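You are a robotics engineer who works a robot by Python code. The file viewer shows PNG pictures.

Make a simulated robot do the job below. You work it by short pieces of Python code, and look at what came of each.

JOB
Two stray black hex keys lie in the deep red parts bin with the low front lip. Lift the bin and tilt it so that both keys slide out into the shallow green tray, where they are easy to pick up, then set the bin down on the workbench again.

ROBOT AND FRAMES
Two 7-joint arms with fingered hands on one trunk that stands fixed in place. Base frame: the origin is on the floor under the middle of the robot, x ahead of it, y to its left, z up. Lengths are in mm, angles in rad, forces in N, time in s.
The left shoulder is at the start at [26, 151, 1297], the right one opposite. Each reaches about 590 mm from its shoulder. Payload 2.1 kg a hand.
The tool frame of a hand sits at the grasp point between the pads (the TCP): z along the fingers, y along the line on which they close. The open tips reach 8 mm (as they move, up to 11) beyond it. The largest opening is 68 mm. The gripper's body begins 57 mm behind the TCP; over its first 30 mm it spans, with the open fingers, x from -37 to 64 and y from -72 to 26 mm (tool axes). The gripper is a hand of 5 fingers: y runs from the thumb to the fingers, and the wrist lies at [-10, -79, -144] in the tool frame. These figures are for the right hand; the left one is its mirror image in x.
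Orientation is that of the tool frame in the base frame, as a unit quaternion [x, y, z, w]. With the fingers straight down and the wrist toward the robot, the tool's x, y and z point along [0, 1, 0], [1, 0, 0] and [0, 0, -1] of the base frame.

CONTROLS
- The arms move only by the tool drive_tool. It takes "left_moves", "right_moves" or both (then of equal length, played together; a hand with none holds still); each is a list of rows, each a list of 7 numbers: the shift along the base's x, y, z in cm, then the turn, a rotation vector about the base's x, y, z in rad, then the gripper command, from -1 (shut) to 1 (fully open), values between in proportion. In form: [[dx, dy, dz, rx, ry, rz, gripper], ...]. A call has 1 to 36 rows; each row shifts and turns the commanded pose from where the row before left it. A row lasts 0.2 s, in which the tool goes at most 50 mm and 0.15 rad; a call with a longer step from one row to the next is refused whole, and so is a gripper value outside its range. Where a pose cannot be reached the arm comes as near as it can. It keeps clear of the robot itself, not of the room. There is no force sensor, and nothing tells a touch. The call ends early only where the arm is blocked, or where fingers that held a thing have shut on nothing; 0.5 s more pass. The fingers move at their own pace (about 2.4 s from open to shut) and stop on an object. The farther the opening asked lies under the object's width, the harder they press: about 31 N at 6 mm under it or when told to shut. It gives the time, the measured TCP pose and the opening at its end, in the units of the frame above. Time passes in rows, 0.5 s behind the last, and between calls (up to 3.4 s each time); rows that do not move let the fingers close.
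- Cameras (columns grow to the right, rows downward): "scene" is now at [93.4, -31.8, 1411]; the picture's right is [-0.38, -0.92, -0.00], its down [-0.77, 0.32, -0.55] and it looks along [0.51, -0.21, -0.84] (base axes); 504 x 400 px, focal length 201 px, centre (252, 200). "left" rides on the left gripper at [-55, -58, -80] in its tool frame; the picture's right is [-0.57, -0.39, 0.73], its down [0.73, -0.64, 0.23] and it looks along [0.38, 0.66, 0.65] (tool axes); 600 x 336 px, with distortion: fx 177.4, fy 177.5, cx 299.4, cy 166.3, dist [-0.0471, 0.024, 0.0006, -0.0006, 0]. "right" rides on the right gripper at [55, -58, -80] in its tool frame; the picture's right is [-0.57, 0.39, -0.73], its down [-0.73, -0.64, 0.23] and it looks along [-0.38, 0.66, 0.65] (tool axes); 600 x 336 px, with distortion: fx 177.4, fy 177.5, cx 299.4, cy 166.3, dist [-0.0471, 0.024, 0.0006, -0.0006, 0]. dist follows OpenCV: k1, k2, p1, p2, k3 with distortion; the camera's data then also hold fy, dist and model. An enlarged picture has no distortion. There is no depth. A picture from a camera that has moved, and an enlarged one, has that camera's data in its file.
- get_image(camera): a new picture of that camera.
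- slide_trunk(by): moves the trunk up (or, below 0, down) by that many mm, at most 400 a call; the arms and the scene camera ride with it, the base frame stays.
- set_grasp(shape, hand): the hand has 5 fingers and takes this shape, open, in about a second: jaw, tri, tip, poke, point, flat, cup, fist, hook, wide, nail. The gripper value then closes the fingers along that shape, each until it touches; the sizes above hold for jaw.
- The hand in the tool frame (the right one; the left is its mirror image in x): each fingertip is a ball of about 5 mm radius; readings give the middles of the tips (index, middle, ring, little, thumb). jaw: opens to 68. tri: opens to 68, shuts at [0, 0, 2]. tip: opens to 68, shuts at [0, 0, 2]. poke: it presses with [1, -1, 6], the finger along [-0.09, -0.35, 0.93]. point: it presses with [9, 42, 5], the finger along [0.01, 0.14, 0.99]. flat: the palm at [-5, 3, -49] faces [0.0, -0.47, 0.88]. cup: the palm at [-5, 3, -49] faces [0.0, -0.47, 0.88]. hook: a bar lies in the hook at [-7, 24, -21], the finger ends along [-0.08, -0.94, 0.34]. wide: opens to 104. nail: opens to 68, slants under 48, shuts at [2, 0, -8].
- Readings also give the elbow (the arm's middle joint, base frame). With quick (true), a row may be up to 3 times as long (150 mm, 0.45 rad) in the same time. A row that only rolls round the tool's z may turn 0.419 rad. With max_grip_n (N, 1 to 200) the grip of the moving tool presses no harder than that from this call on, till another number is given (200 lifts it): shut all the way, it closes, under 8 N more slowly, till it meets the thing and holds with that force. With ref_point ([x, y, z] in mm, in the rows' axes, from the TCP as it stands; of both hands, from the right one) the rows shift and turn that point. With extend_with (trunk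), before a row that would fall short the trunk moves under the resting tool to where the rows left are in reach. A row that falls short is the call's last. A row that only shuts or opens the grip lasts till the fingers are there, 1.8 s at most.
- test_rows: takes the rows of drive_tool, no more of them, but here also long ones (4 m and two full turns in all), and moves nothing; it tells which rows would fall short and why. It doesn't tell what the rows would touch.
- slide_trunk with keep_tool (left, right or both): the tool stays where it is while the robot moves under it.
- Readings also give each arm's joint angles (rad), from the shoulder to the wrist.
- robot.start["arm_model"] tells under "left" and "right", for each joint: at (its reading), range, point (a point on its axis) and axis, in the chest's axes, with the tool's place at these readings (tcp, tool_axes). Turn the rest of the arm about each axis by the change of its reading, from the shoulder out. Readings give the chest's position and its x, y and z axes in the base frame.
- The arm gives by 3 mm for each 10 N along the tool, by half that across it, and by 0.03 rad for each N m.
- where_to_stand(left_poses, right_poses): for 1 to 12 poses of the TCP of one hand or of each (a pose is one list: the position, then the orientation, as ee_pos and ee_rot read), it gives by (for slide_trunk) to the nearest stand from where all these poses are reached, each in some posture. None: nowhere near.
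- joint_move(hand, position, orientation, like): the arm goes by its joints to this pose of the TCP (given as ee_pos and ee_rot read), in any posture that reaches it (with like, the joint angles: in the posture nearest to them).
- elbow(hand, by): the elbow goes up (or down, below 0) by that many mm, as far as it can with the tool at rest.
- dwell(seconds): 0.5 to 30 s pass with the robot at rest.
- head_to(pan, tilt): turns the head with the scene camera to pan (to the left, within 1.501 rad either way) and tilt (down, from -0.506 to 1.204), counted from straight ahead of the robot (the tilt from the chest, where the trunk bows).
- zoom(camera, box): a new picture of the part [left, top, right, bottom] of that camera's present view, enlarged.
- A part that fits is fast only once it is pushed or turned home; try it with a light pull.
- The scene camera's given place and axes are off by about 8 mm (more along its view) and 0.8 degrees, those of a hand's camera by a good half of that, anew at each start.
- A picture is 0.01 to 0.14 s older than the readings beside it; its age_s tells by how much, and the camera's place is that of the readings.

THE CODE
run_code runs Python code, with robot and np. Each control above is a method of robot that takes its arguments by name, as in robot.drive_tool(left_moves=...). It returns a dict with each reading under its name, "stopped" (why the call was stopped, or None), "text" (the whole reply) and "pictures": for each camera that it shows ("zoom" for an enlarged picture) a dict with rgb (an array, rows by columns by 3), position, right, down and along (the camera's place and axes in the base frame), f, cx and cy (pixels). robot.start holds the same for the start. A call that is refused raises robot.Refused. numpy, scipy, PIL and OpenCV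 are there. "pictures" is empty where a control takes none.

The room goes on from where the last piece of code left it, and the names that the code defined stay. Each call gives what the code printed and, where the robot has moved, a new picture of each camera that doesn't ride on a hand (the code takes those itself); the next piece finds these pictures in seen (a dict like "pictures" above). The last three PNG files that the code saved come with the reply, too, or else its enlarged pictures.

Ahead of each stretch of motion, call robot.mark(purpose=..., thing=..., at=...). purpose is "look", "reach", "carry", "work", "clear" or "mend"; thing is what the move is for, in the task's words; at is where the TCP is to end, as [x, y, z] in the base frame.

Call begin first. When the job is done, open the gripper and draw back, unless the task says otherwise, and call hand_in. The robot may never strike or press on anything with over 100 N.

Request:
begin()

```text
The code runs in /workdir/runs/start0.
time: 0.0
left_ee_pos: [376.7, 2.7, 1272.9]
left_ee_rot: [0.707, 0.708, 0.001, -0.002]
left_grip_width: 67.4
left_shape: jaw
left_fingertips: [[-3.8, 37.4, 2.6], [6.8, 38.9, 2.5], [17.6, 39.5, 0.0], [27.3, 37.7, -11.8], [-0.4, -38.6, 1.1]]
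left_joint angles: [1.71, 0.291, -1.169, 1.648, 1.066, -1.812, 1.189]
left_elbow: [238.7, 191.7, 1331.8]
right_ee_pos: [320.0, -291.9, 1232.7]
right_ee_rot: [0.707, 0.707, -0.001, -0.001]
right_grip_width: 67.6
right_shape: jaw
right_fingertips: [[4.2, 37.9, 2.4], [-6.9, 39.2, 3.0], [-17.8, 39.2, -0.1], [-28.1, 36.9, -12.2], [0.3, -39.3, 0.5]]
right_joint angles: [0.637, 1.351, -0.099, 2.0, 1.314, -1.543, 0.438]
right_elbow: [77.5, -363.4, 1269.9]
trunk travel left (down, up): [-536.0, 367.0]
chest position: [11.1, -2.3, 1297.8]
chest axes: [[0.9996, -0.0002, -0.0283], [0.0002, 1.0, 0.0017], [0.0283, -0.0017, 0.9996]]
head pan, tilt: [-0.394, 0.984]
at 0 s; pictures: scene
```

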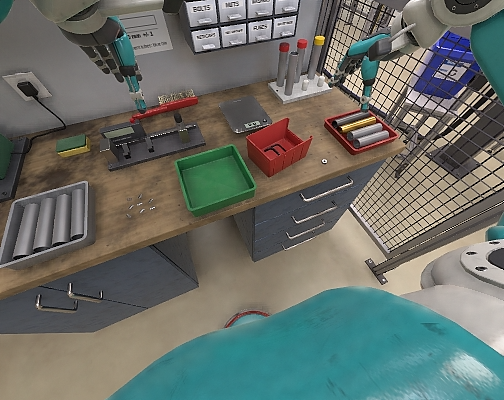

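```python
import json
from PIL import Image
print(robot.start.keys())
print(robot.start['arm_model'])
p=robot.start['pictures']['scene']
print({k:v for k,v in p.items() if k!='rgb'})
z=robot.zoom(camera='scene',box=[230,100,330,190])
z1=z['pictures']['zoom']
print({k:v for k,v in z1.items() if k!='rgb'}, z1['rgb'].shape)
z=robot.zoom(camera='scene',box=[160,90,340,230])
z2=z['pictures']['zoom']
```

```text
dict_keys(['stopped', 'text', 'time', 'left_ee_pos', 'left_ee_rot', 'left_grip_width', 'left_shape', 'left_fingertips', 'left_joint angles', 'left_elbow', 'right_ee_pos', 'right_ee_rot', 'right_grip_width', 'right_shape', 'right_fingertips', 'right_joint angles', 'right_elbow', 'trunk travel left (down, up)', 'chest position', 'chest axes', 'head pan, tilt', 'pictures', 'arm_model'])
{'left': {'at': [1.71095, 0.2906, -1.16902, 1.64689, 1.06587, -1.81183, 1.18909], 'range': [[-1.15192, 2.96706], [-0.40143, 2.56563], [-2.56563, 2.56563], [0.03491, 2.51327], [-2.86234, 2.86234], [-2.00713, 2.00713], [-3.00197, 3.00197]], 'point': [[15.2, 93.9, 0.0], [15.2, 153.1, -0.1], [77.3, 171.9, 8.9], [227.4, 193.4, 40.6], [260.3, 140.8, 71.7], [278.5, 17.4, 128.5], [312.9, 17.3, 85.6]], 'axis': [[0.0, -1.0, 0.0017], [-0.1434, 0.0017, 0.9897], [-0.9482, -0.2868, -0.1369], [0.2429, -0.3763, -0.8941], [-0.1323, 0.9003, -0.4148], [-0.7236, -0.3737, -0.5803], [-0.6263, 0.002, 0.7796]], 'slides': [False, False, False, False, False, False, False], 'tcp': [362.1, 7.2, -12.8], 'tool_axes': [[0.0003, 1.0, -0.0024], [0.9995, -0.0002, 0.031], [0.031, -0.0024, -0.9995]]}, 'right': {'at': [0.63774, 1.35001, -0.09948, 1.9998, 1.31406, -1.54252, 0.43878], 'range': [[-1.15192, 2.96706], [-0.40143, 2.56563], [-2.56563, 2.56563], [0.03491, 2.51327], [-2.86234, 2.86234], [-2.00713, 2.00713], [-3.00197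, 3.00197]], 'point': [[15.1, -89.5, 0.3], [15.1, -148.6, 0.4], [23.7, -212.6, -11.0], [65.4, -361.2, -24.4], [124.1, -356.0, 12.1], [223.3, -297.5, 86.5], [257.7, -297.6, 43.6]], 'axis': [[0.0, -1.0, 0.0017], [-0.8012, -0.001, -0.5984], [0.131, -0.976, -0.1738], [-0.5014, -0.2164, 0.8377], [0.7233, 0.4266, 0.5431], [0.332, -0.9043, 0.2682], [0.6257, -0.0016, -0.78]], 'slides': [False, False, False, False, False, False, False], 'tcp': [306.8, -287.9, -54.9], 'tool_axes': [[-0.0007, 1.0, -0.0026], [0.9995, 0.0008, 0.0303], [0.0303, -0.0026, -0.9995]]}}
{'position': array([  93.4,  -31.8, 1411. ]), 'right': array([-3.846e-01, -9.231e-01, -1.000e-04]), 'down': array([-0.7709,  0.3212, -0.55  ]), 'along': array([ 0.5077, -0.2114, -0.8352]), 'f': 201.2, 'cx': 252.0, 'cy': 200.0, 'age_s': 0.039}
{'position': array([  93.4,  -31.8, 1411. ]), 'right': array([-3.846e-01, -9.231e-01, -1.000e-04]), 'down': array([-0.7709,  0.3212, -0.55  ]), 'along': array([ 0.5077, -0.2114, -0.8352]), 'f': 894.3, 'cx': 127.6, 'cy': 444.4, 'age_s': 0.039} (400, 504, 3)
at 0 s; pictures: 002_zoom.png, 003_zoom.png
```

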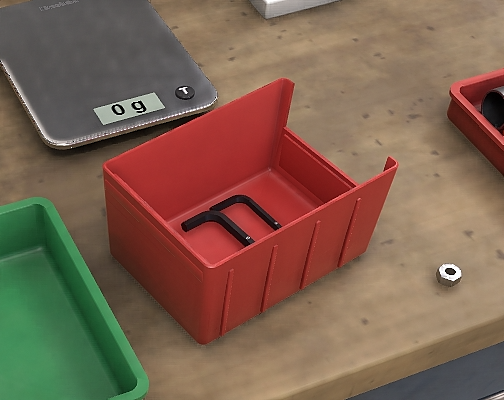

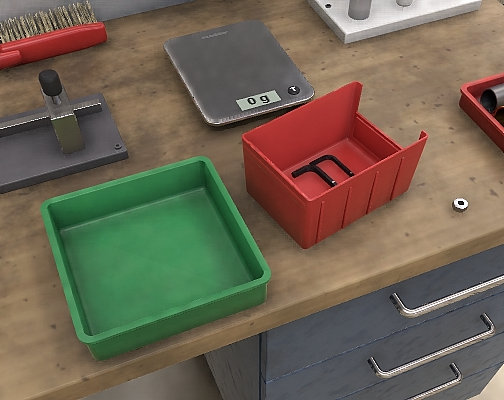

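```python
L=robot.get_image(camera='left')['pictures']['left']
R_=robot.get_image(camera='right')['pictures']['right']
for n,p in (('L',L),('R',R_)):
    print({k:v for k,v in p.items() if k!='rgb'})
    Image.fromarray(p['rgb']).resize((1200,672),Image.LANCZOS).save(n+'0.png')
```

```text
{'position': array([ 318.3,  -54. , 1354.1]), 'right': array([-0.3873, -0.5654, -0.7283]), 'down': array([-0.6408,  0.733 , -0.2283]), 'along': array([ 0.6629,  0.3783, -0.6462]), 'f': 177.4, 'cx': 299.4, 'cy': 166.3, 'fy': 177.5, 'dist': array([-0.0471,  0.024 ,  0.0006, -0.0006,  0.    ]), 'model': 'radial', 'age_s': 0.037}
{'position': array([ 262.5, -237. , 1312.1]), 'right': array([ 0.3879, -0.5662,  0.7273]), 'down': array([-0.6398, -0.7334, -0.2297]), 'along': array([ 0.6635, -0.3762, -0.6467]), 'f': 177.4, 'cx': 299.4, 'cy': 166.3, 'fy': 177.5, 'dist': array([-0.0471,  0.024 ,  0.0006, -0.0006,  0.    ]), 'model': 'radial', 'age_s': 0.043}
at 0 s; pictures: L0.png, R0.png
```

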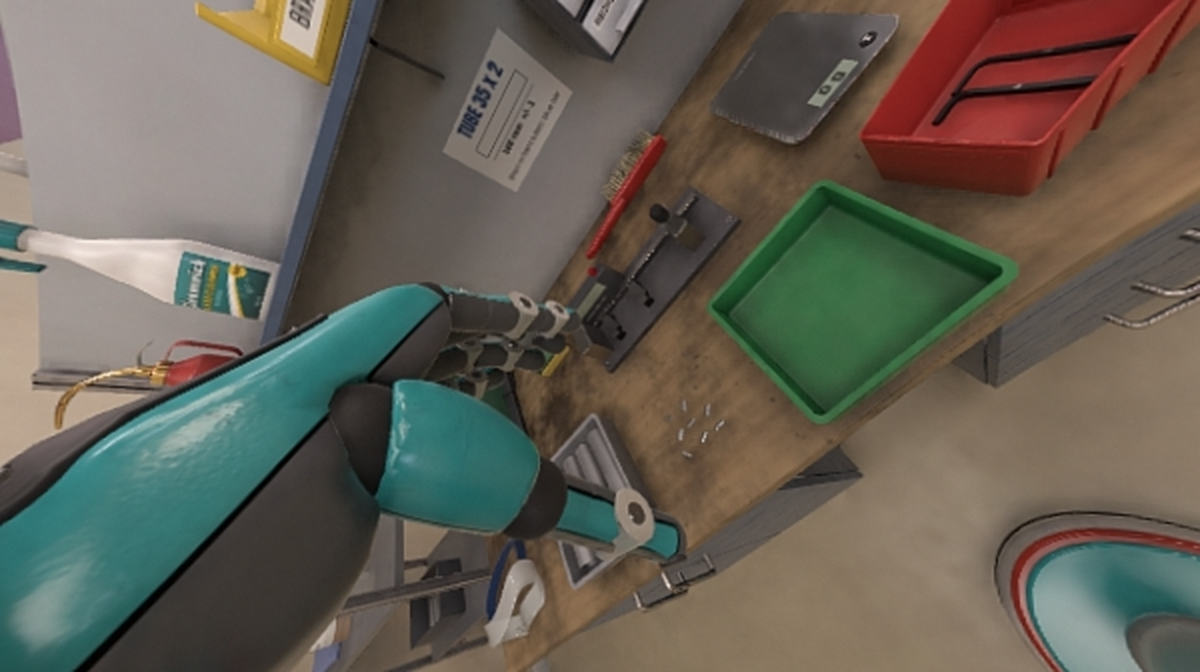

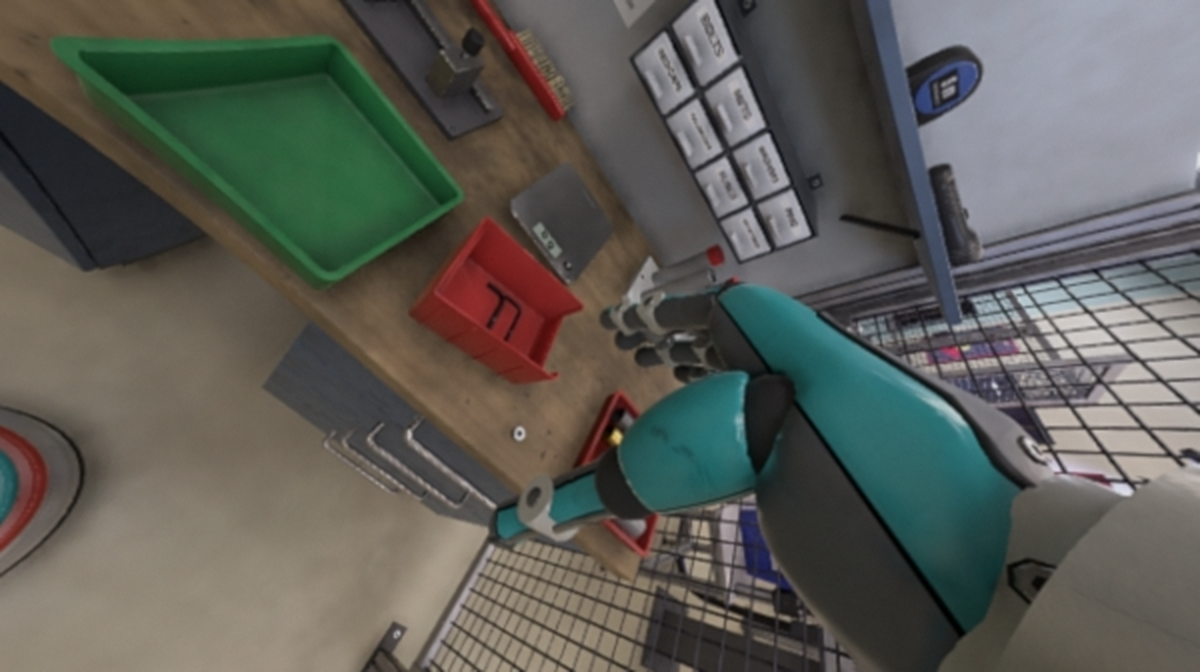

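```python
def zoom(cam,box,name=None,scale=2):
    p=robot.zoom(camera=cam,box=box)['pictures']['zoom']
    if name:
        im=Image.fromarray(p['rgb']); im.resize((im.width*scale,im.height*scale),Image.LANCZOS).save(name+'.png')
    print(name,{k:v for k,v in p.items() if k!='rgb'},p['rgb'].shape)
    return p
zs=zoom('scene',[235,108,325,180],'zs')
zr=zoom('right',[175,100,325,200],'zr')
zl=zoom('left',[410,0,600,110],'zl')
```

```text
zs {'position': array([  93.4,  -31.8, 1411. ]), 'right': array([-3.846e-01, -9.231e-01, -1.000e-04]), 'down': array([-0.7709,  0.3212, -0.55  ]), 'along': array([ 0.5077, -0.2114, -0.8352]), 'f': 1117.9, 'cx': 96.4, 'cy': 511.1, 'age_s': 0.039} (400, 504, 3)
zr {'position': array([ 262.5, -237. , 1312.1]), 'right': array([ 0.3879, -0.5662,  0.7273]), 'down': array([-0.6398, -0.7334, -0.2297]), 'along': array([ 0.6635, -0.3762, -0.6467]), 'f': 578.3, 'cx': 464.6, 'cy': 220.4, 'age_s': 0.043} (332, 600, 3)
zl {'position': array([ 318.3,  -54. , 1354.1]), 'right': array([-0.3873, -0.5654, -0.7283]), 'down': array([-0.6408,  0.733 , -0.2283]), 'along': array([ 0.6629,  0.3783, -0.6462]), 'f': 507.1, 'cx': -272.0, 'cy': 486.1, 'age_s': 0.037} (332, 600, 3)
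at 0 s; pictures: zs.png, zr.png, zl.png
```

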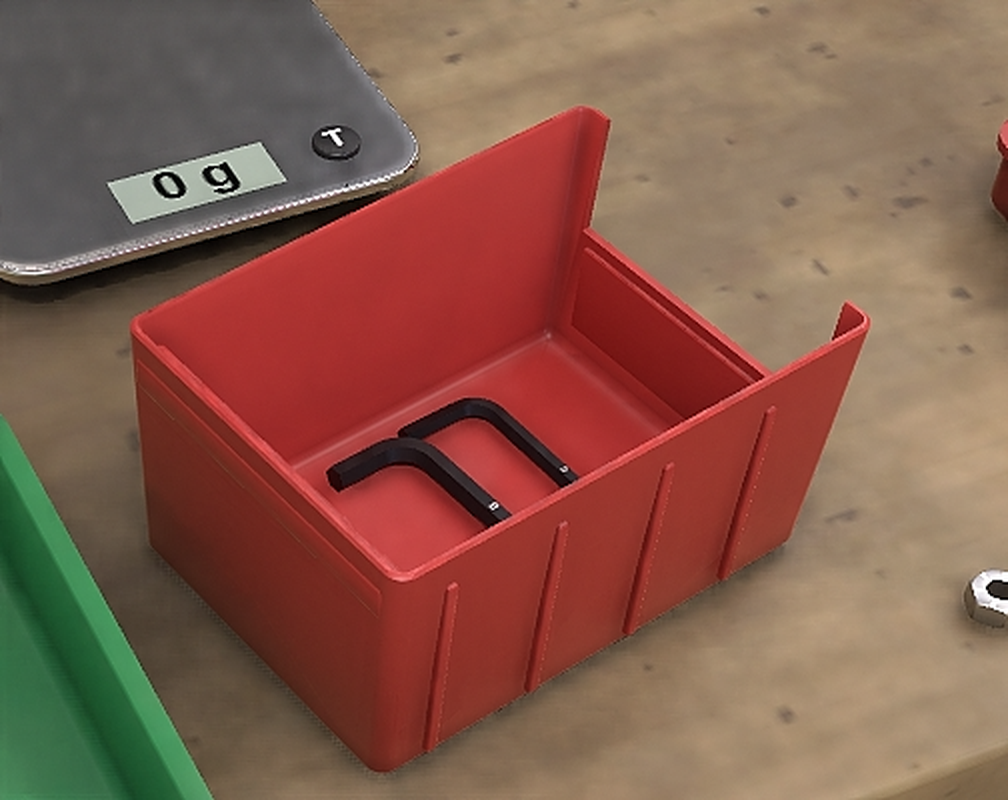

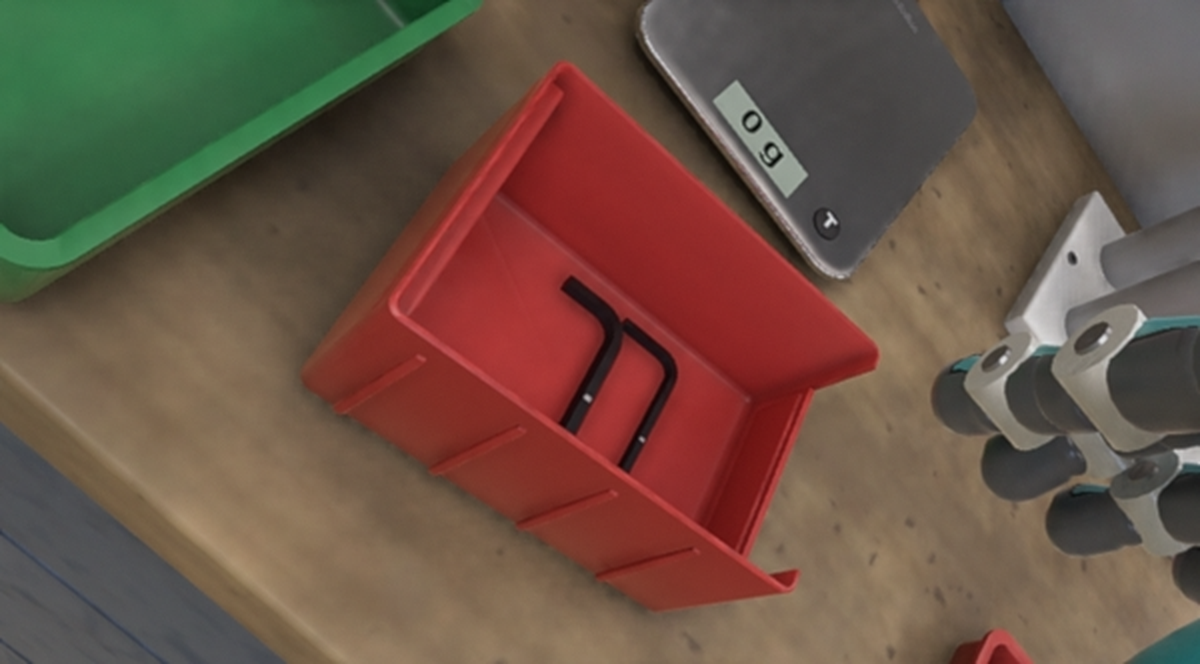

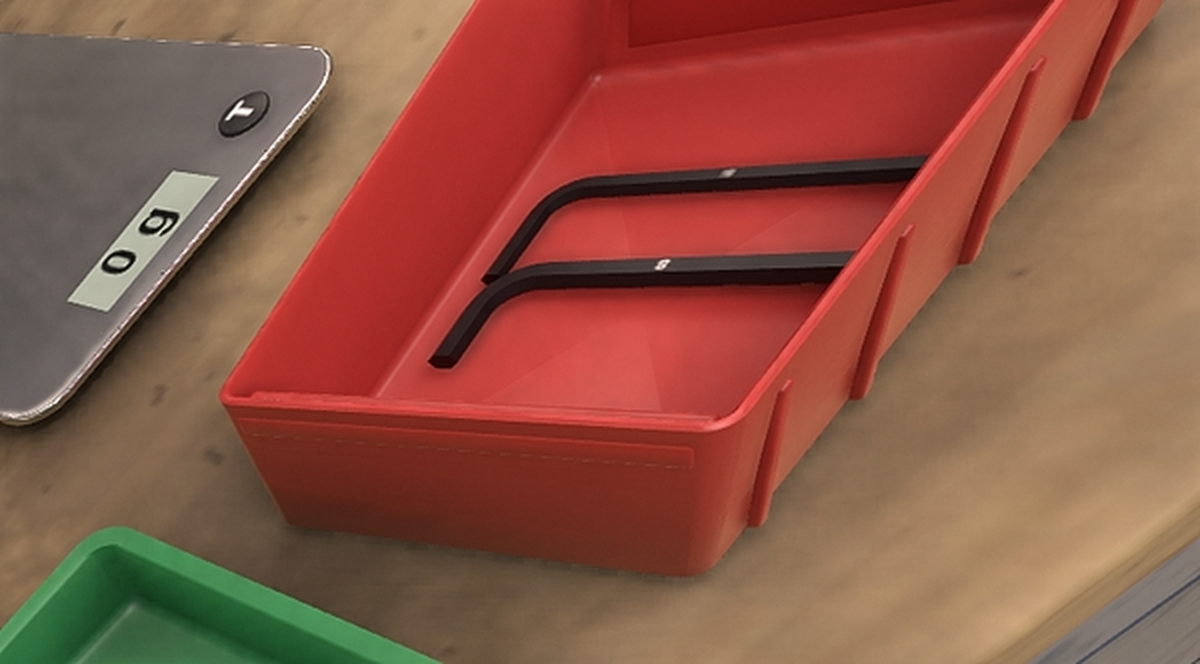

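```python
np.set_printoptions(precision=1,suppress=True)
def ray(p,uv,s=2):
    u,v=uv[0]/s,uv[1]/s
    d=p['along']+p['right']*(u-p['cx'])/p['f']+p['down']*(v-p['cy'])/p.get('fy',p['f'])
    return np.array(p['position'],float),d/np.linalg.norm(d)
def tri(*obs):
    A=np.zeros((3,3));b=np.zeros(3);rs=[ray(*o) for o in obs]
    for o,d in rs:
        M=np.eye(3)-np.outer(d,d);A+=M;b+=M@o
    x=np.linalg.solve(A,b)
    return x,np.array([np.linalg.norm(np.cross(x-o,d)) for o,d in rs])
def onz(p,uv,z,s=2):
    o,d=ray(p,uv,s);return o+d*(z-o[2])/d[2]
pts={'A':[(zs,(135,324)),(zr,(563,64)),(zl,(222,397))],
'B':[(zs,(398,579)),(zr,(392,303)),(zl,(727,427))],
'C':[(zs,(585,106)),(zr,(878,352))],
'D':[(zs,(868,322)),(zr,(790,591))],
'B0':[(zs,(380,770)),(zr,(304,378)),(zl,(700,574))],
'D0':[(zs,(790,540)),(zr,(655,610))],
'A0':[(zs,(150,545)),(zl,(288,524))],
'lipfar':[(zs,(587,229)),(zr,(812,391))],
'T':[(zs,(336,140)),(zr,(828,222)),(zl,(243,110))],
'k8':[(zs,(493,507)),(zr,(588,398)),(zl,(662,265))],
'k6':[(zs,(564,469)),(zr,(641,439)),(zl,(728,174))],
'floorC':[(zs,(549,335)),(zr,(750,400)),(zl,(596,78))],
'rib1top':[(zs,(452,585)),(zr,(423,358)),(zl,(787,382))],
'rib2top':[(zs,(563,523)),(zr,(522,430)),(zl,(908,228))],
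'rib3top':[(zs,(668,465)),(zr,(615,493)),(zl,(1040,60))],
'rib1bot':[(zs,(429,751)),(zr,(336,409)),(zl,(757,526))],
'rib2bot':[(zs,(531,691)),(zr,(432,471)),(zl,(858,399))],
'rib3bot':[(zs,(628,634)),(zr,(519,527)),(zl,(967,263))],
}
P={}
for k,o in pts.items():
    P[k],e=tri(*o);print(k,P[k],e)
ts=zoom('scene',[165,135,270,225],'ts')
tr=zoom('right',[15,5,245,150],'tr')
tl=zoom('left',[345,80,520,220],'tl')
```

```text
A [ 576.1 -217.5  981.8] [5.3 4.3 1.7]
B [ 455.3 -243.   984.6] [4.1 3.1 3.3]
C [ 609.5 -380.7  988.7] [5.1 5.1]
D [ 486.2 -402.4  996.2] [3.1 3.1]
B0 [ 458.6 -245.6  901.8] [4.3 3.6 4.3]
D0 [ 488.6 -399.5  912.5] [2.3 2.3]
A0 [ 555.9 -209.5  922.3] [0.8 0.8]
lipfar [ 597.9 -381.4  952.7] [4.7 4.7]
T [ 704.6 -344.5  924. ] [6.  4.4 2.1]
k8 [ 532.4 -319.1  913.6] [4.6 3.7 3.2]
k6 [ 538.  -346.6  914.4] [4.7 3.8 3.3]
floorC [ 599.5 -374.4  910.8] [5.1 3.8 3.4]
rib1top [ 457.3 -261.3  973.3] [4.3 3.4 2.8]
rib2top [ 464.2 -297.8  975.8] [4.4 3.7 2.8]
rib3top [ 471.5 -334.1  978. ] [4.1 3.5 2.7]
rib1bot [ 456.8 -260.1  906. ] [4.  3.4 3.9]
rib2bot [ 464.7 -297.3  907.8] [4.1 3.5 4.2]
rib3bot [ 472.2 -333.9  910. ] [4.1 3.6 4.1]
ts {'position': array([  93.4,  -31.8, 1411. ]), 'right': array([-0.4, -0.9, -0. ]), 'down': array([-0.8,  0.3, -0.6]), 'along': array([ 0.5, -0.2, -0.8]), 'f': 894.3, 'cx': 405.3, 'cy': 288.9, 'age_s': 0.039} (400, 504, 3)
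tr {'position': array([ 262.5, -237. , 1312.1]), 'right': array([ 0.4, -0.6,  0.7]), 'down': array([-0.6, -0.7, -0.2]), 'along': array([ 0.7, -0.4, -0.6]), 'f': 394.7, 'cx': 667.7, 'cy': 367.6, 'age_s': 0.043} (332, 600, 3)
tl {'position': array([ 318.3,  -54. , 1354.1]), 'right': array([-0.4, -0.6, -0.7]), 'down': array([-0.6,  0.7, -0.2]), 'along': array([ 0.7,  0.4, -0.6]), 'f': 411.2, 'cx': -12.9, 'cy': 204.9, 'age_s': 0.037} (332, 600, 3)
at 0 s; pictures: ts.png, tr.png, tl.png
```

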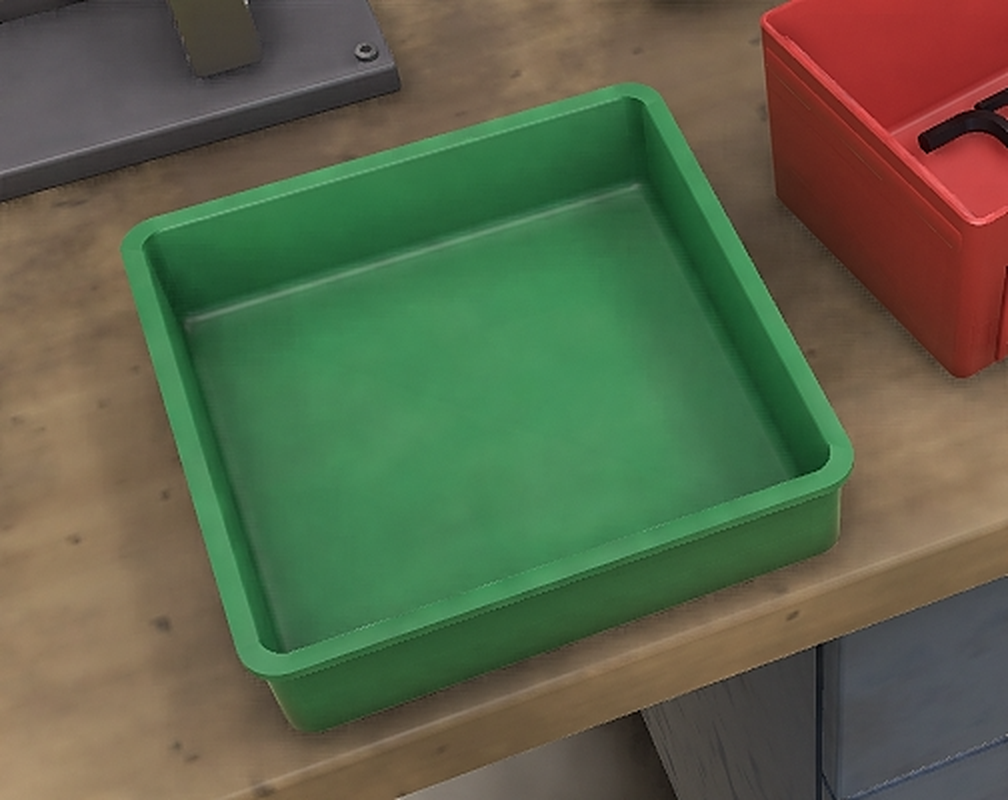

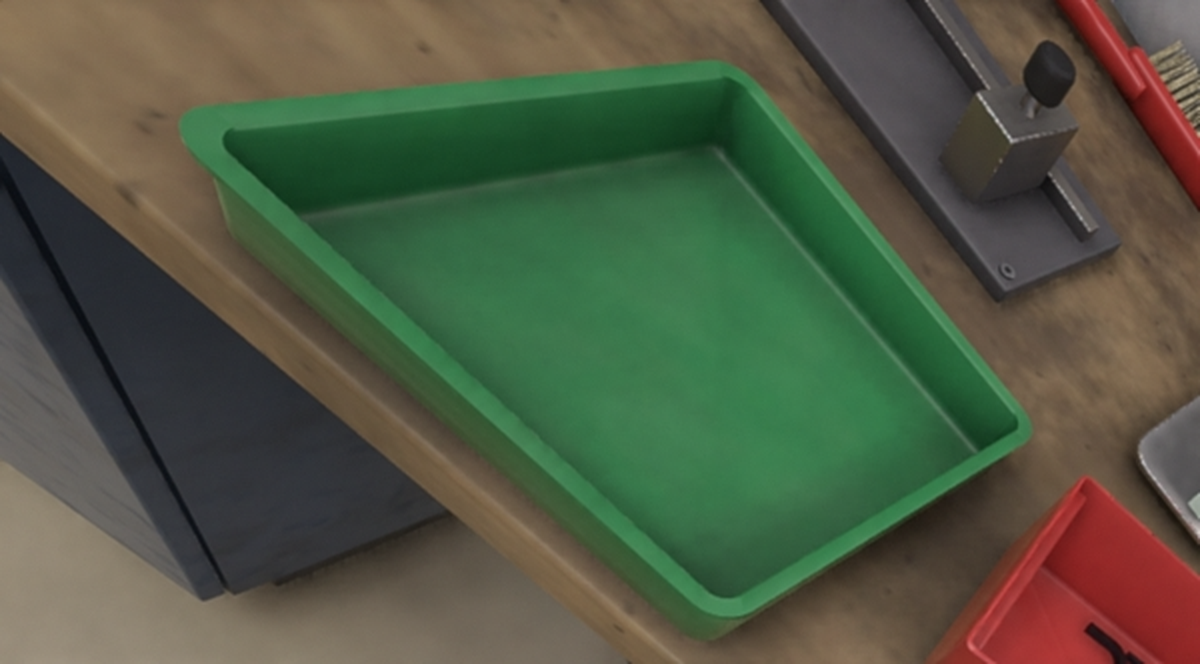

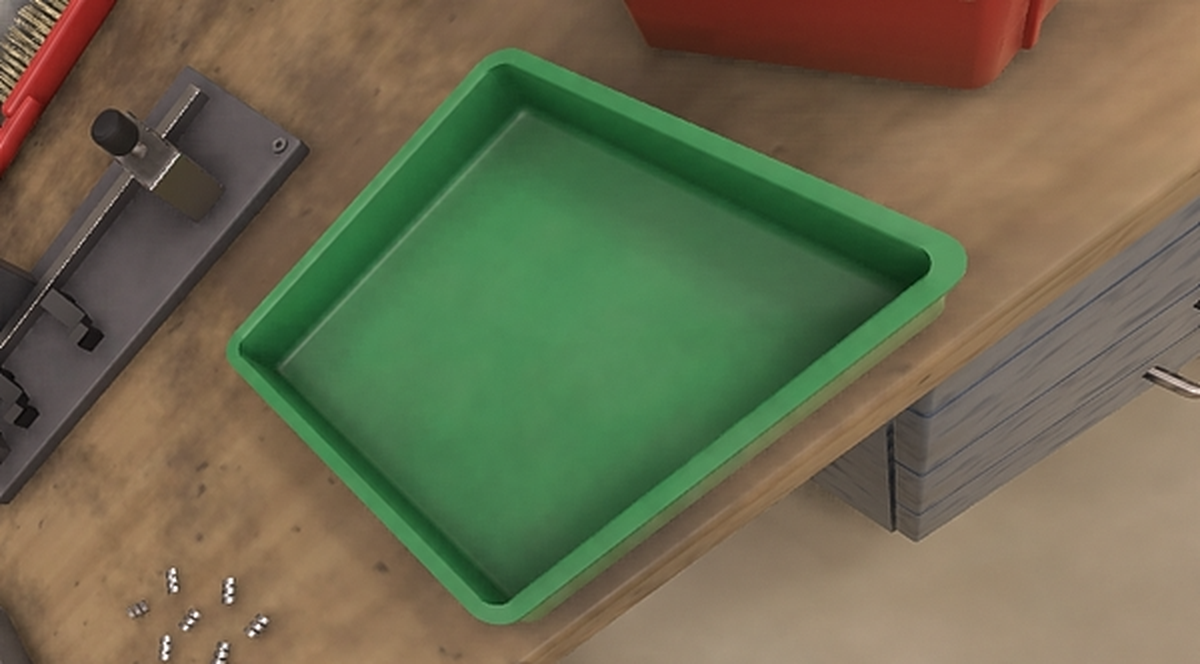

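```python
from scipy.spatial.transform import Rotation as Rot
from scipy.optimize import least_squares
pts.pop('A0');pts.pop('D0')
pts.update({'tFL':[(ts,(147,240)),(tr,(733,80)),(tl,(240,349))],
'tFR':[(ts,(637,100)),(tr,(1017,425)),(tl,(503,65))],
'tNR':[(ts,(829,462)),(tr,(722,597)),(tl,(930,262))],
'tNL':[(ts,(272,650)),(tr,(224,137)),(tl,(497,604))],
'screw':[(ts,(366,50)),(tr,(1007,269)),(tl,(279,145))],
'fFL':[(ts,(188,322)),(tr,(718,149)),(tl,(282,368))],
'fFR':[(ts,(640,186)),(tl,(524,111))],
'edge':[(ts,(793,615)),(tr,(618,629)),(tl,(924,380))],
'spot':[(ts,(162,624)),(tr,(424,47)),(tl,(381,567))]})
def camid(p): return 0 if p['position'][0]<100 else (1 if p['position'][1]<-200 else 2)
def corr(p,c):
    q=dict(p);Rm=Rot.from_rotvec(c[3:]).as_matrix()
    q['position']=p['position']+c[:3]
    for k in('right','down','along'):q[k]=Rm@p[k]
    return q
def proj(p,X,s=2):
    d=np.asarray(X)-p['position'];z=d@p['along']
    return np.stack([(p['cx']+p['f']*(d@p['right'])/z)*s,(p['cy']+p.get('fy',p['f'])*(d@p['down'])/z)*s],-1)
names=list(pts)
X0=np.array([tri(*pts[k])[0] for k in names])
def res(v):
    C=v[:18].reshape(3,6);X=dict(zip(names,v[18:].reshape(-1,3)));r=[]
    for i,(sp,sr) in enumerate(((6,.009),(3,.005),(3,.005))): r+=list(C[i,:3]/sp)+list(C[i,3:]/sr)
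    for k in names:
        w=4 if k in('A','B','C','D','B0','tFL','tFR','tNR','tNL','fFL','fFR','floorC') else 2
        for p,uv in pts[k]: r+=list((proj(corr(p,C[camid(p)]),X[k])-uv)/w)
    for g in(('A','B','C','D'),('tFL','tFR','tNR','tNL'),('rib1top','rib2top','rib3top'),('rib1bot','rib2bot','rib3bot')):
        zz=np.array([X[k][2] for k in g]);r+=list((zz-zz.mean())/.5)
    return np.array(r)
s=least_squares(res,np.r_[np.zeros(18),X0.ravel()],loss='soft_l1',x_scale='jac')
C0=s.x[:18].reshape(3,6);X=dict(zip(names,s.x[18:].reshape(-1,3)))
print(C0[:,:3],np.degrees(C0[:,3:]),s.cost)
for k in names:print(k,X[k])
hs=zoom('scene',[315,20,405,120],'hs')
hl=zoom('scene',[60,10,180,120],'hl')
ov=zoom('scene',[250,20,430,190],'ov')
```

```text
[[-2.8  1.  -0.3]
 [-1.3  0.8  3.8]
 [ 2.3 -1.1 -3.5]] [[ 0.3  0.3 -0.4]
 [ 0.1  0.1 -0.1]
 [-0.1 -0.1  0.3]] 78.42185934995726
A [ 580.9 -218.6  974.3]
B [ 459.6 -245.3  974.3]
C [ 619.8 -388.5  974.3]
D [ 498.1 -415.8  974.3]
B0 [ 463.4 -248.2  888.3]
lipfar [ 608.2 -389.2  936.4]
T [ 717.3 -350.8  909.3]
k8 [ 541.1 -325.1  897.2]
k6 [ 548.3 -354.6  896. ]
floorC [ 612.5 -383.8  891.5]
rib1top [ 462.  -264.1  962.2]
rib2top [ 470.5 -302.8  962.2]
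rib3top [ 479.2 -341.7  962.3]
rib1bot [ 462.  -263.4  891.6]
rib2bot [ 471.1 -302.4  891.6]
rib3bot [ 479.8 -341.3  891.6]
tFL [601.9  14.4 934.8]
tFR [ 601.3 -173.7  934.8]
tNR [ 415.4 -173.1  934.7]
tNL [415.3  13.6 934.7]
screw [704.3 -89.  906.7]
fFL [600.   12.  892.1]
fFR [ 601.2 -171.   891.1]
edge [ 399.1 -153.1  873.3]
spot [478.6  51.6 880.7]
hs {'position': array([  93.4,  -31.8, 1411. ]), 'right': array([-0.4, -0.9, -0. ]), 'down': array([-0.8,  0.3, -0.6]), 'along': array([ 0.5, -0.2, -0.8]), 'f': 804.9, 'cx': -180.0, 'cy': 720.0, 'age_s': 0.039} (400, 504, 3)
hl {'position': array([  93.4,  -31.8, 1411. ]), 'right': array([-0.4, -0.9, -0. ]), 'down': array([-0.8,  0.3, -0.6]), 'along': array([ 0.5, -0.2, -0.8]), 'f': 731.7, 'cx': 732.0, 'cy': 690.9, 'age_s': 0.039} (400, 504, 3)
ov {'position': array([  93.4,  -31.8, 1411. ]), 'right': array([-0.4, -0.9, -0. ]), 'down': array([-0.8,  0.3, -0.6]), 'along': array([ 0.5, -0.2, -0.8]), 'f': 473.5, 'cx': 44.9, 'cy': 423.5, 'age_s': 0.039} (400, 504, 3)
at 0 s; pictures: hs.png, hl.png, ov.png
```

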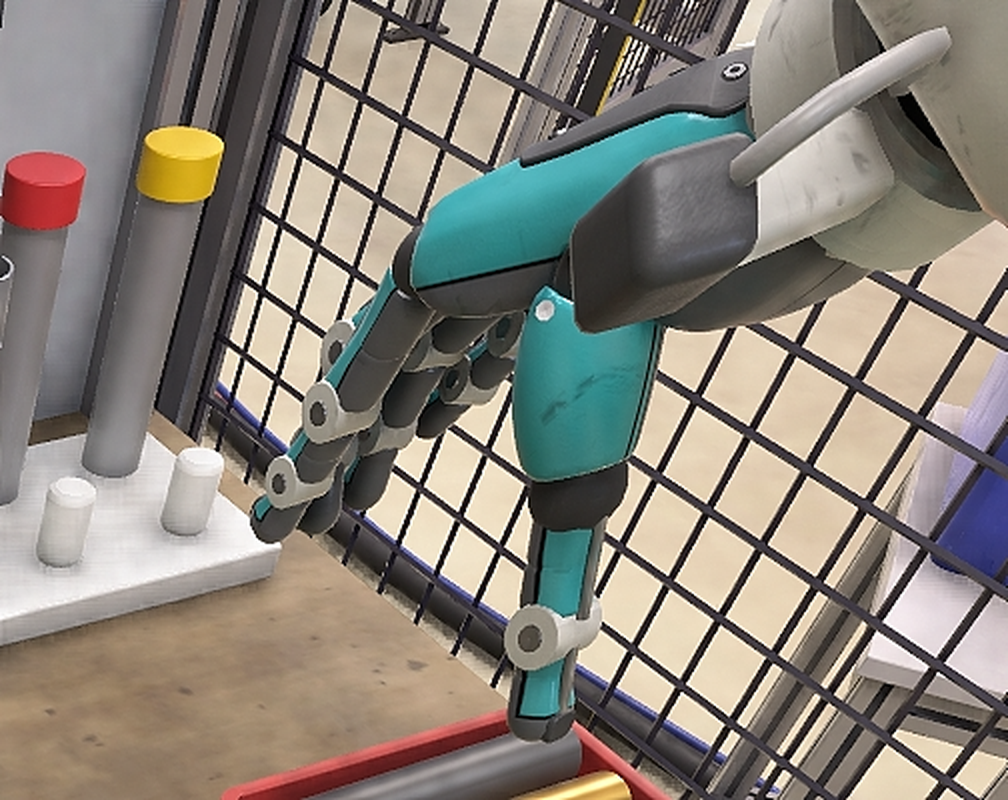

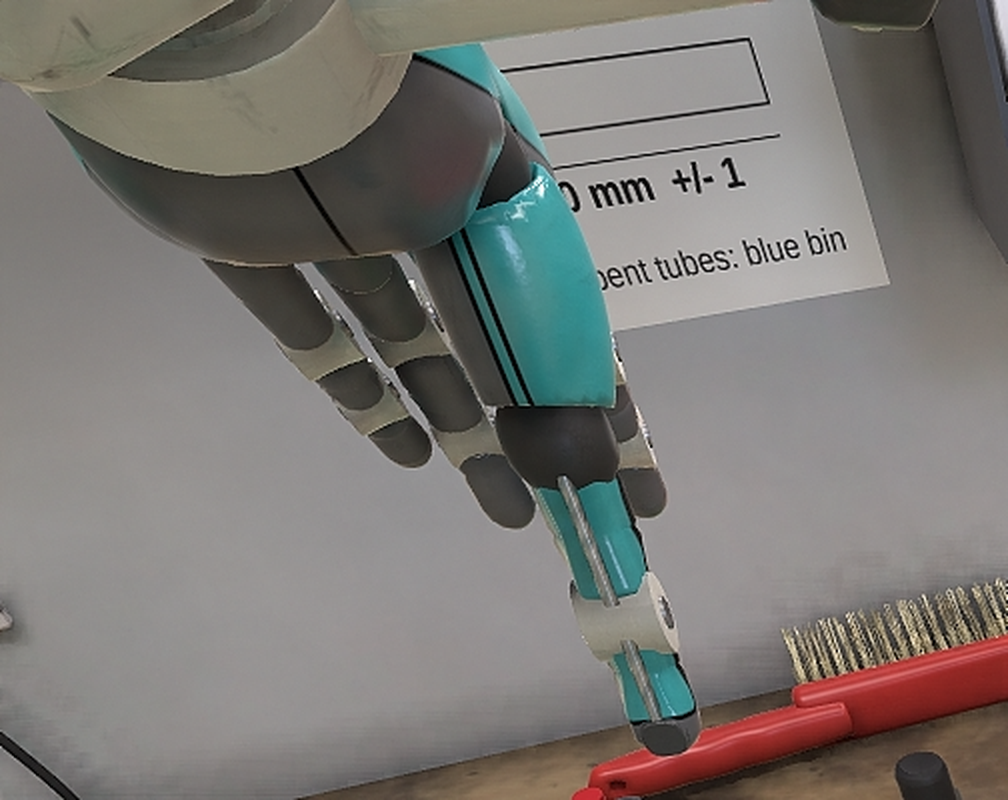

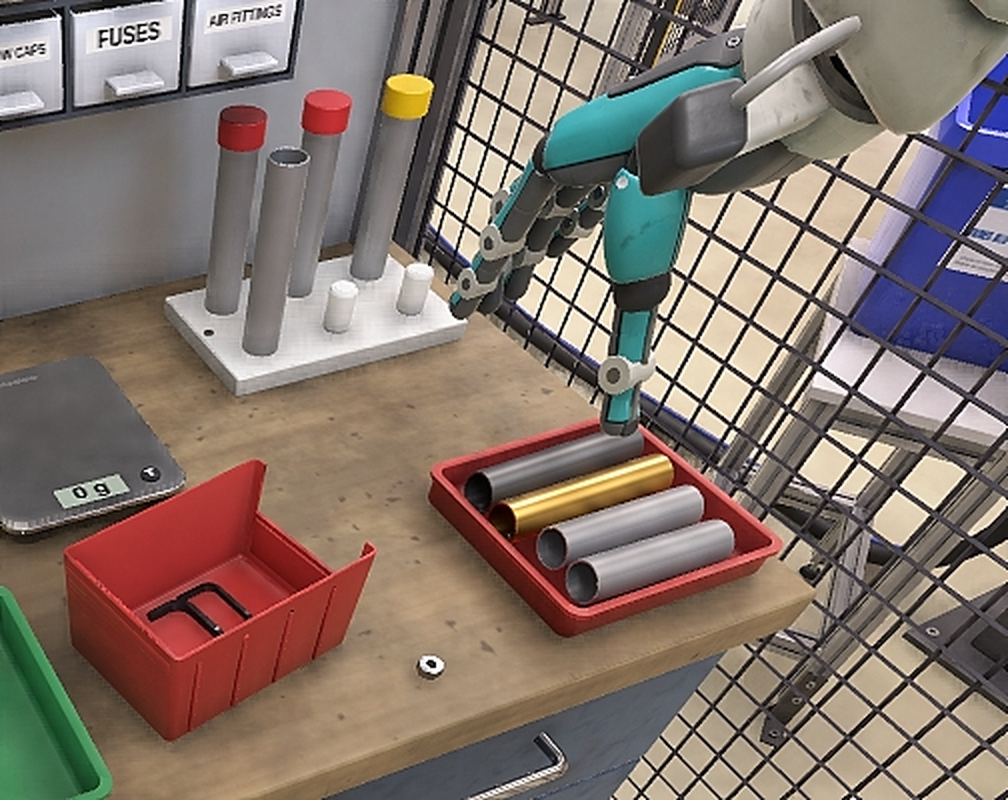

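```python
R0=np.array([[0,1,0],[1,0,0],[0,0,-1.]]).T
def Rz(a):return Rot.from_euler('z',a,degrees=True).as_matrix()
def Rx(a):return Rot.from_euler('x',a,degrees=True).as_matrix()
def Ry(a):return Rot.from_euler('y',a,degrees=True).as_matrix()
def pose(p,R):return [float(x) for x in p]+[float(x) for x in Rot.from_matrix(R).as_quat()]
yaw0=12.7
g=np.array([479,-325,945.])
for pre in (0,-30):
    Rg=Rz(yaw0)@Rx(pre)@R0
    print(pre,'grasp',robot.where_to_stand(right_poses=[pose(g,Rg)])['text'])
    for yw in (0,13,30,45):
        ps=[pose(g,Rg)]
        for t in (60,90,125):
            Rb=Rz(yw)@Rx(t)
            lip=np.array([62,-90,-10.])
            p=np.array([505,-65,985.])-Rb@lip
            ps.append(pose(p,Rb@Rx(pre)@R0))
        print(pre,yw,p,robot.where_to_stand(right_poses=ps)['text'])
```

```text
0 grasp by: None
0 0 [ 443.  -124.8 1053. ] by: None
0 13 [ 458.  -137.2 1053. ] by: None
0 30 [ 481.2 -147.8 1053. ] by: None
0 45 [ 503.5 -151.1 1053. ] by: None
-30 grasp by: -200.0
-30 0 [ 443.  -124.8 1053. ] by: -200.0
-30 13 [ 458.  -137.2 1053. ] by: -300.0
-30 30 [ 481.2 -147.8 1053. ] by: None
-30 45 [ 503.5 -151.1 1053. ] by: None
at 0 s; pictures: scene
```

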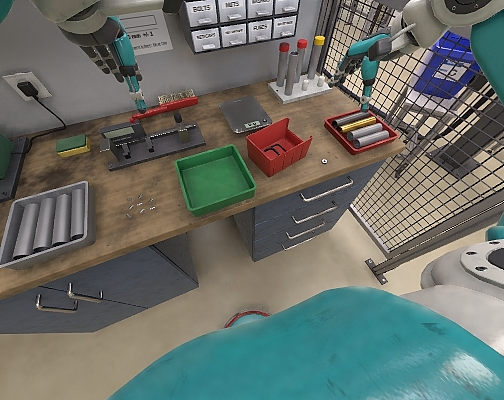

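```python
AM=robot.start['arm_model']
def fk(q,hand='right',full=False):
    m=AM[hand];Rm=np.eye(3);t=np.zeros(3);J=[]
    for i in range(7):
        a=np.array(m['axis'][i]);a/=np.linalg.norm(a);p=np.array(m['point'][i])
        J.append((Rm@p+t,Rm@a))
        Ri=Rot.from_rotvec(a*(q[i]-m['at'][i])).as_matrix()
        t=Rm@(p-Ri@p)+t;Rm=Rm@Ri
    pp=Rm@np.array(m['tcp'])+t;RR=Rm@np.array(m['tool_axes']).T
    return (pp,RR,J) if full else (pp,RR)
st=robot.start
cp0=np.array(st['chest position']);cR0=np.array(st['chest axes']).T
q0=np.array(st['right_joint angles'])
p,Rr,J=fk(q0,full=True);print(cp0+cR0@p,st['right_ee_pos'])
for a,b in J:print(cp0+cR0@a, Rr.T@(a-p))
rng=np.array(AM['right']['range'])
def ik(p,Rm,qi,cp,cR=cR0,hand='right',w=1.0):
    pc=cR.T@(np.array(p)-cp);Rc=cR.T@Rm
    def f(q):
        a,b=fk(q,hand);return np.r_[a-pc,200*Rot.from_matrix(b@Rc.T).as_rotvec(),w*(q-qi)]
    def jac(q):
        a,b,J=fk(q,hand,True)
        return np.vstack([np.array([np.r_[np.cross(ax,a-pt),200*ax] for pt,ax in J]).T,w*np.eye(7)])
    s=least_squares(f,np.clip(qi,rng[:,0]+.011,rng[:,1]-.011),jac=jac,bounds=(rng[:,0]+.01,rng[:,1]-.01))
    return s.x,np.linalg.norm(s.fun[:6])
np.set_printoptions(precision=2,suppress=True,linewidth=160)
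for dz in(-150,-200,-250,-300):
  for pre in(0,-15,-30,-40):
    for pit in (0,-10):
        q,e=ik(g,Rz(yaw0)@Ry(pit)@Rx(pre)@R0,q0,cp0+[0,0,dz]);print(dz,pre,pit,q,round(e,1))
```

```text
[ 316.  -290.4 1233.7] [320.0, -291.9, 1232.7]
[  26.2  -91.8 1297.5] [ 198.6 -289.6  -64.7]
[  26.2 -150.9 1297.5] [ 139.5 -289.6  -64.5]
[  34.4 -214.9 1285.8] [  75.5 -281.5  -52.6]
[  75.6 -363.5 1271.1] [ -73.1 -240.4  -37.5]
[ 135.3 -358.4 1305.9] [ -68.1 -180.6  -72.2]
[ 236.6 -300.  1377.5] [  -9.9  -79.2 -143.8]
[ 269.8 -300.1 1333.6] [ -9.9 -46.1 -99.9]
-150 0 0 [ 1.32  0.54 -0.44  0.25  1.   -1.02 -0.77] 7.2
-150 0 -10 [ 1.09  0.64 -0.38  0.58  1.14 -0.96 -0.71] 0.1
-150 -15 0 [ 1.11  0.65 -0.6   0.76  0.85 -1.   -0.44] 0.0
-150 -15 -10 [ 0.92  0.74 -0.53  0.99  0.88 -0.85 -0.35] 0.0
-150 -30 0 [ 1.01  0.7  -0.71  1.02  0.56 -0.98 -0.21] 0.0
-150 -30 -10 [ 0.86  0.76 -0.63  1.18  0.49 -0.83 -0.07] 0.0
-150 -40 0 [ 0.97  0.7  -0.77  1.12  0.35 -0.98 -0.09] 0.0
-150 -40 -10 [ 0.83  0.75 -0.68  1.25  0.22 -0.86  0.08] 0.0
-200 0 0 [ 1.45  0.55 -0.49  0.25  0.96 -1.14 -0.71] 4.0
-200 0 -10 [ 1.16  0.7  -0.41  0.72  1.1  -1.09 -0.57] 0.1
-200 -15 0 [ 1.21  0.68 -0.61  0.83  0.84 -1.15 -0.41] 0.0
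-200 -15 -10 [ 1.02  0.78 -0.52  1.07  0.87 -1.01 -0.31] 0.0
-200 -30 0 [ 1.11  0.73 -0.7   1.1   0.6  -1.13 -0.24] 0.0
-200 -30 -10 [ 0.96  0.81 -0.61  1.27  0.55 -0.99 -0.11] 0.0
-200 -40 0 [ 1.07  0.74 -0.75  1.21  0.42 -1.13 -0.15] 0.0
-200 -40 -10 [ 0.93  0.8  -0.67  1.34  0.33 -1.   -0.  ] 0.0
-250 0 0 [ 1.59  0.55 -0.52  0.25  0.92 -1.24 -0.67] 5.4
-250 0 -10 [ 1.3   0.71 -0.44  0.72  1.06 -1.21 -0.52] 0.1
-250 -15 0 [ 1.36  0.67 -0.62  0.81  0.83 -1.27 -0.42] 0.0
-250 -15 -10 [ 1.17  0.78 -0.53  1.08  0.88 -1.15 -0.31] 0.0
-250 -30 0 [ 1.25  0.73 -0.7   1.1   0.64 -1.26 -0.29] 0.0
-250 -30 -10 [ 1.1   0.82 -0.61  1.29  0.61 -1.13 -0.16] 0.0
-250 -40 0 [ 1.2   0.75 -0.75  1.22  0.48 -1.25 -0.23] 0.0
-250 -40 -10 [ 1.06  0.82 -0.67  1.38  0.41 -1.13 -0.08] 0.0
-300 0 0 [ 1.72  0.54 -0.53  0.24  0.87 -1.33 -0.63] 11.3
-300 0 -10 [ 1.52  0.67 -0.48  0.58  1.01 -1.3  -0.54] 0.1
-300 -15 0 [ 1.56  0.62 -0.64  0.65  0.81 -1.36 -0.48] 0.1
-300 -15 -10 [ 1.35  0.75 -0.55  1.    0.87 -1.27 -0.35] 0.0
-300 -30 0 [ 1.42  0.69 -0.71  1.02  0.66 -1.36 -0.35] 0.0
-300 -30 -10 [ 1.27  0.79 -0.62  1.24  0.65 -1.25 -0.23] 0.0
-300 -40 0 [ 1.36  0.72 -0.76  1.17  0.53 -1.35 -0.3 ] 0.0
-300 -40 -10 [ 1.22  0.8  -0.68  1.35  0.48 -1.24 -0.16] 0.0
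at 0 s; pictures: none, as the robot has not moved
```

```python
for dz in(-120,-160,-200):
  for yw in (0,13):
    pre=-30
    q,e=ik(g,Rz(yaw0)@Rx(pre)@R0,q0,cp0+[0,0,dz]);print('dz',dz,'yaw',yw,q,round(e,1))
    lip=np.array([62,-90,-10.])
    pe=np.array([500,-65,975.])-Rz(yw)@Rx(90)@lip
    for t in (0,15,30,45,60,75,90,105,120,135):
        if t<90:
            u=t/90;Rb=Rz(yaw0+(yw-yaw0)*u)@Rx(t);p=(g+[0,0,70])*(1-u)+pe*u
        else:
            Rb=Rz(yw)@Rx(t);p=np.array([500,-65,975.])-Rb@lip
        q,e=ik(p,Rb@Rx(pre)@R0,q,cp0+[0,0,dz]);J=fk(q,full=True)[2]
        if t%30==0 or t==135:print('  ',t,p.round(),q,round(e,1),'elbow',(cp0+[0,0,dz]+cR0@J[3][0]).round(),'wrist',(cp0+[0,0,dz]+cR0@J[5][0]).round())
```

```text
dz -120 yaw 0 [ 0.97  0.66 -0.72  0.94  0.54 -0.87 -0.2 ] 0.0
   0 [ 479. -325. 1015.] [ 1.09  0.73 -0.7   1.09  0.6  -1.1  -0.23] 0.0 elbow [ 188. -284. 1110.] wrist [ 388. -281. 1145.]
   30 [ 465. -242. 1032.] [ 1.1   0.65 -0.54  1.16  0.87 -1.34  0.  ] 0.0 elbow [ 196. -272. 1110.] wrist [ 388. -263. 1176.]
   60 [ 452. -158. 1048.] [ 0.97  0.56 -0.37  1.3   1.08 -1.35  0.33] 0.0 elbow [ 194. -260. 1086.] wrist [ 379. -244. 1168.]
   90 [ 438.  -75. 1065.] [ 0.74  0.39 -0.21  1.51  1.17 -1.15  0.64] 0.0 elbow [ 178. -230. 1039.] wrist [ 359. -205. 1128.]
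   120 [ 438. -119. 1048.] [ 0.61  0.28  0.12  1.18  1.63 -1.16  0.25] 0.0 elbow [ 163. -214. 1017.] wrist [ 359. -263. 1038.]
   135 [ 438. -136. 1032.] [ 0.65  0.22  0.26  0.86  1.82 -1.27  0.04] 0.0 elbow [ 170. -205. 1021.] wrist [ 359. -272.  985.]
dz -120 yaw 13 [ 0.97  0.66 -0.72  0.94  0.54 -0.87 -0.2 ] 0.0
   0 [ 479. -325. 1015.] [ 1.09  0.73 -0.7   1.09  0.6  -1.1  -0.23] 0.0 elbow [ 188. -284. 1110.] wrist [ 388. -281. 1145.]
   30 [ 467. -246. 1032.] [ 1.12  0.65 -0.54  1.09  0.93 -1.32 -0.12] 0.0 elbow [ 198. -272. 1114.] wrist [ 392. -273. 1176.]
   60 [ 454. -167. 1048.] [ 1.06  0.54 -0.37  1.09  1.2  -1.39  0.07] 0.0 elbow [ 203. -256. 1101.] wrist [ 395. -264. 1168.]
   90 [ 442.  -89. 1065.] [ 0.91  0.39 -0.22  1.15  1.42 -1.31  0.28] 0.0 elbow [ 200. -228. 1067.] wrist [ 394. -233. 1128.]
   120 [ 452. -131. 1048.] [ 1.12  0.33  0.04  0.24  1.7  -1.47 -0.21] 4.1 elbow [ 221. -222. 1106.] wrist [ 402. -288. 1040.]
   135 [ 455. -148. 1032.] [ 1.01  0.31  0.2   0.24  1.78 -1.5  -0.16] 23.5 elbow [ 211. -223. 1084.] wrist [ 383. -290.  997.]
dz -160 yaw 0 [ 1.02  0.71 -0.71  1.05  0.57 -1.01 -0.21] 0.0
   0 [ 479. -325. 1015.] [ 1.19  0.73 -0.69  1.1   0.62 -1.21 -0.27] 0.0 elbow [ 193. -285. 1087.] wrist [ 388. -281. 1145.]
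   30 [ 465. -242. 1032.] [ 1.21  0.63 -0.53  1.14  0.87 -1.45 -0.  ] 0.0 elbow [ 205. -270. 1089.] wrist [ 388. -263. 1176.]
   60 [ 452. -158. 1048.] [ 1.08  0.54 -0.34  1.29  1.07 -1.47  0.37] 0.0 elbow [ 204. -257. 1064.] wrist [ 379. -244. 1168.]
   90 [ 438.  -75. 1065.] [ 0.84  0.37 -0.18  1.54  1.14 -1.27  0.73] 0.0 elbow [ 192. -226. 1014.] wrist [ 359. -205. 1128.]
   120 [ 438. -119. 1048.] [ 0.65  0.27  0.16  1.3   1.54 -1.19  0.43] 0.0 elbow [ 169. -214.  983.] wrist [ 359. -263. 1038.]
   135 [ 438. -136. 1032.] [ 0.64  0.2   0.3   1.09  1.72 -1.24  0.26] 0.0 elbow [ 168. -201.  978.] wrist [ 359. -272.  985.]
dz -160 yaw 13 [ 1.02  0.71 -0.71  1.05  0.57 -1.01 -0.21] 0.0
   0 [ 479. -325. 1015.] [ 1.19  0.73 -0.69  1.1   0.62 -1.21 -0.27] 0.0 elbow [ 193. -285. 1087.] wrist [ 388. -281. 1145.]
   30 [ 467. -246. 1032.] [ 1.24  0.63 -0.53  1.07  0.92 -1.43 -0.13] 0.0 elbow [ 206. -270. 1093.] wrist [ 392. -273. 1176.]
   60 [ 454. -167. 1048.] [ 1.17  0.53 -0.35  1.07  1.17 -1.5   0.12] 0.0 elbow [ 212. -253. 1080.] wrist [ 395. -264. 1168.]
   90 [ 442.  -89. 1065.] [ 1.    0.37 -0.18  1.19  1.37 -1.4   0.38] 0.0 elbow [ 210. -226. 1043.] wrist [ 394. -233. 1128.]
   120 [ 452. -131. 1048.] [ 1.05  0.33  0.07  0.58  1.67 -1.47  0.06] 0.0 elbow [ 215. -224. 1052.] wrist [ 407. -289. 1038.]
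   135 [ 455. -148. 1032.] [ 1.09  0.32  0.2   0.24  1.75 -1.52 -0.08] 11.5 elbow [ 218. -225. 1061.] wrist [ 396. -294.  990.]
dz -200 yaw 0 [ 1.11  0.73 -0.7   1.1   0.6  -1.13 -0.24] 0.0
   0 [ 479. -325. 1015.] [ 1.31  0.71 -0.69  1.07  0.64 -1.31 -0.32] 0.0 elbow [ 200. -282. 1067.] wrist [ 388. -281. 1145.]
   30 [ 465. -242. 1032.] [ 1.35  0.6  -0.53  1.07  0.86 -1.54 -0.03] 0.0 elbow [ 213. -264. 1073.] wrist [ 388. -263. 1176.]
   60 [ 452. -158. 1048.] [ 1.21  0.51 -0.32  1.24  1.05 -1.57  0.39] 0.0 elbow [ 215. -251. 1047.] wrist [ 379. -244. 1168.]
   90 [ 438.  -75. 1065.] [ 0.96  0.34 -0.15  1.53  1.11 -1.38  0.8 ] 0.0 elbow [ 207. -221.  994.] wrist [ 359. -205. 1128.]
   120 [ 438. -119. 1048.] [ 0.73  0.26  0.19  1.38  1.45 -1.25  0.59] 0.0 elbow [ 181. -212.  954.] wrist [ 359. -263. 1038.]
   135 [ 438. -136. 1032.] [ 0.67  0.18  0.33  1.24  1.62 -1.25  0.45] 0.0 elbow [ 174. -198.  942.] wrist [ 359. -272.  985.]
dz -200 yaw 13 [ 1.11  0.73 -0.7   1.1   0.6  -1.13 -0.24] 0.0
   0 [ 479. -325. 1015.] [ 1.31  0.71 -0.69  1.07  0.64 -1.31 -0.32] 0.0 elbow [ 200. -282. 1067.] wrist [ 388. -281. 1145.]
   30 [ 467. -246. 1032.] [ 1.37  0.6  -0.52  1.    0.91 -1.52 -0.14] 0.0 elbow [ 214. -264. 1078.] wrist [ 392. -273. 1176.]
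   60 [ 454. -167. 1048.] [ 1.31  0.5  -0.33  1.01  1.14 -1.59  0.14] 0.0 elbow [ 221. -248. 1065.] wrist [ 395. -264. 1168.]
   90 [ 442.  -89. 1065.] [ 1.11  0.35 -0.15  1.17  1.33 -1.48  0.46] 0.0 elbow [ 220. -222. 1023.] wrist [ 394. -233. 1128.]
   120 [ 452. -131. 1048.] [ 1.06  0.32  0.12  0.75  1.61 -1.48  0.25] 0.0 elbow [ 216. -223. 1014.] wrist [ 407. -289. 1038.]
   135 [ 455. -148. 1032.] [ 1.19  0.33  0.22  0.25  1.71 -1.54  0.01] 1.9 elbow [ 224. -227. 1039.] wrist [ 407. -298.  985.]
at 0 s; pictures: none, as the robot has not moved
```

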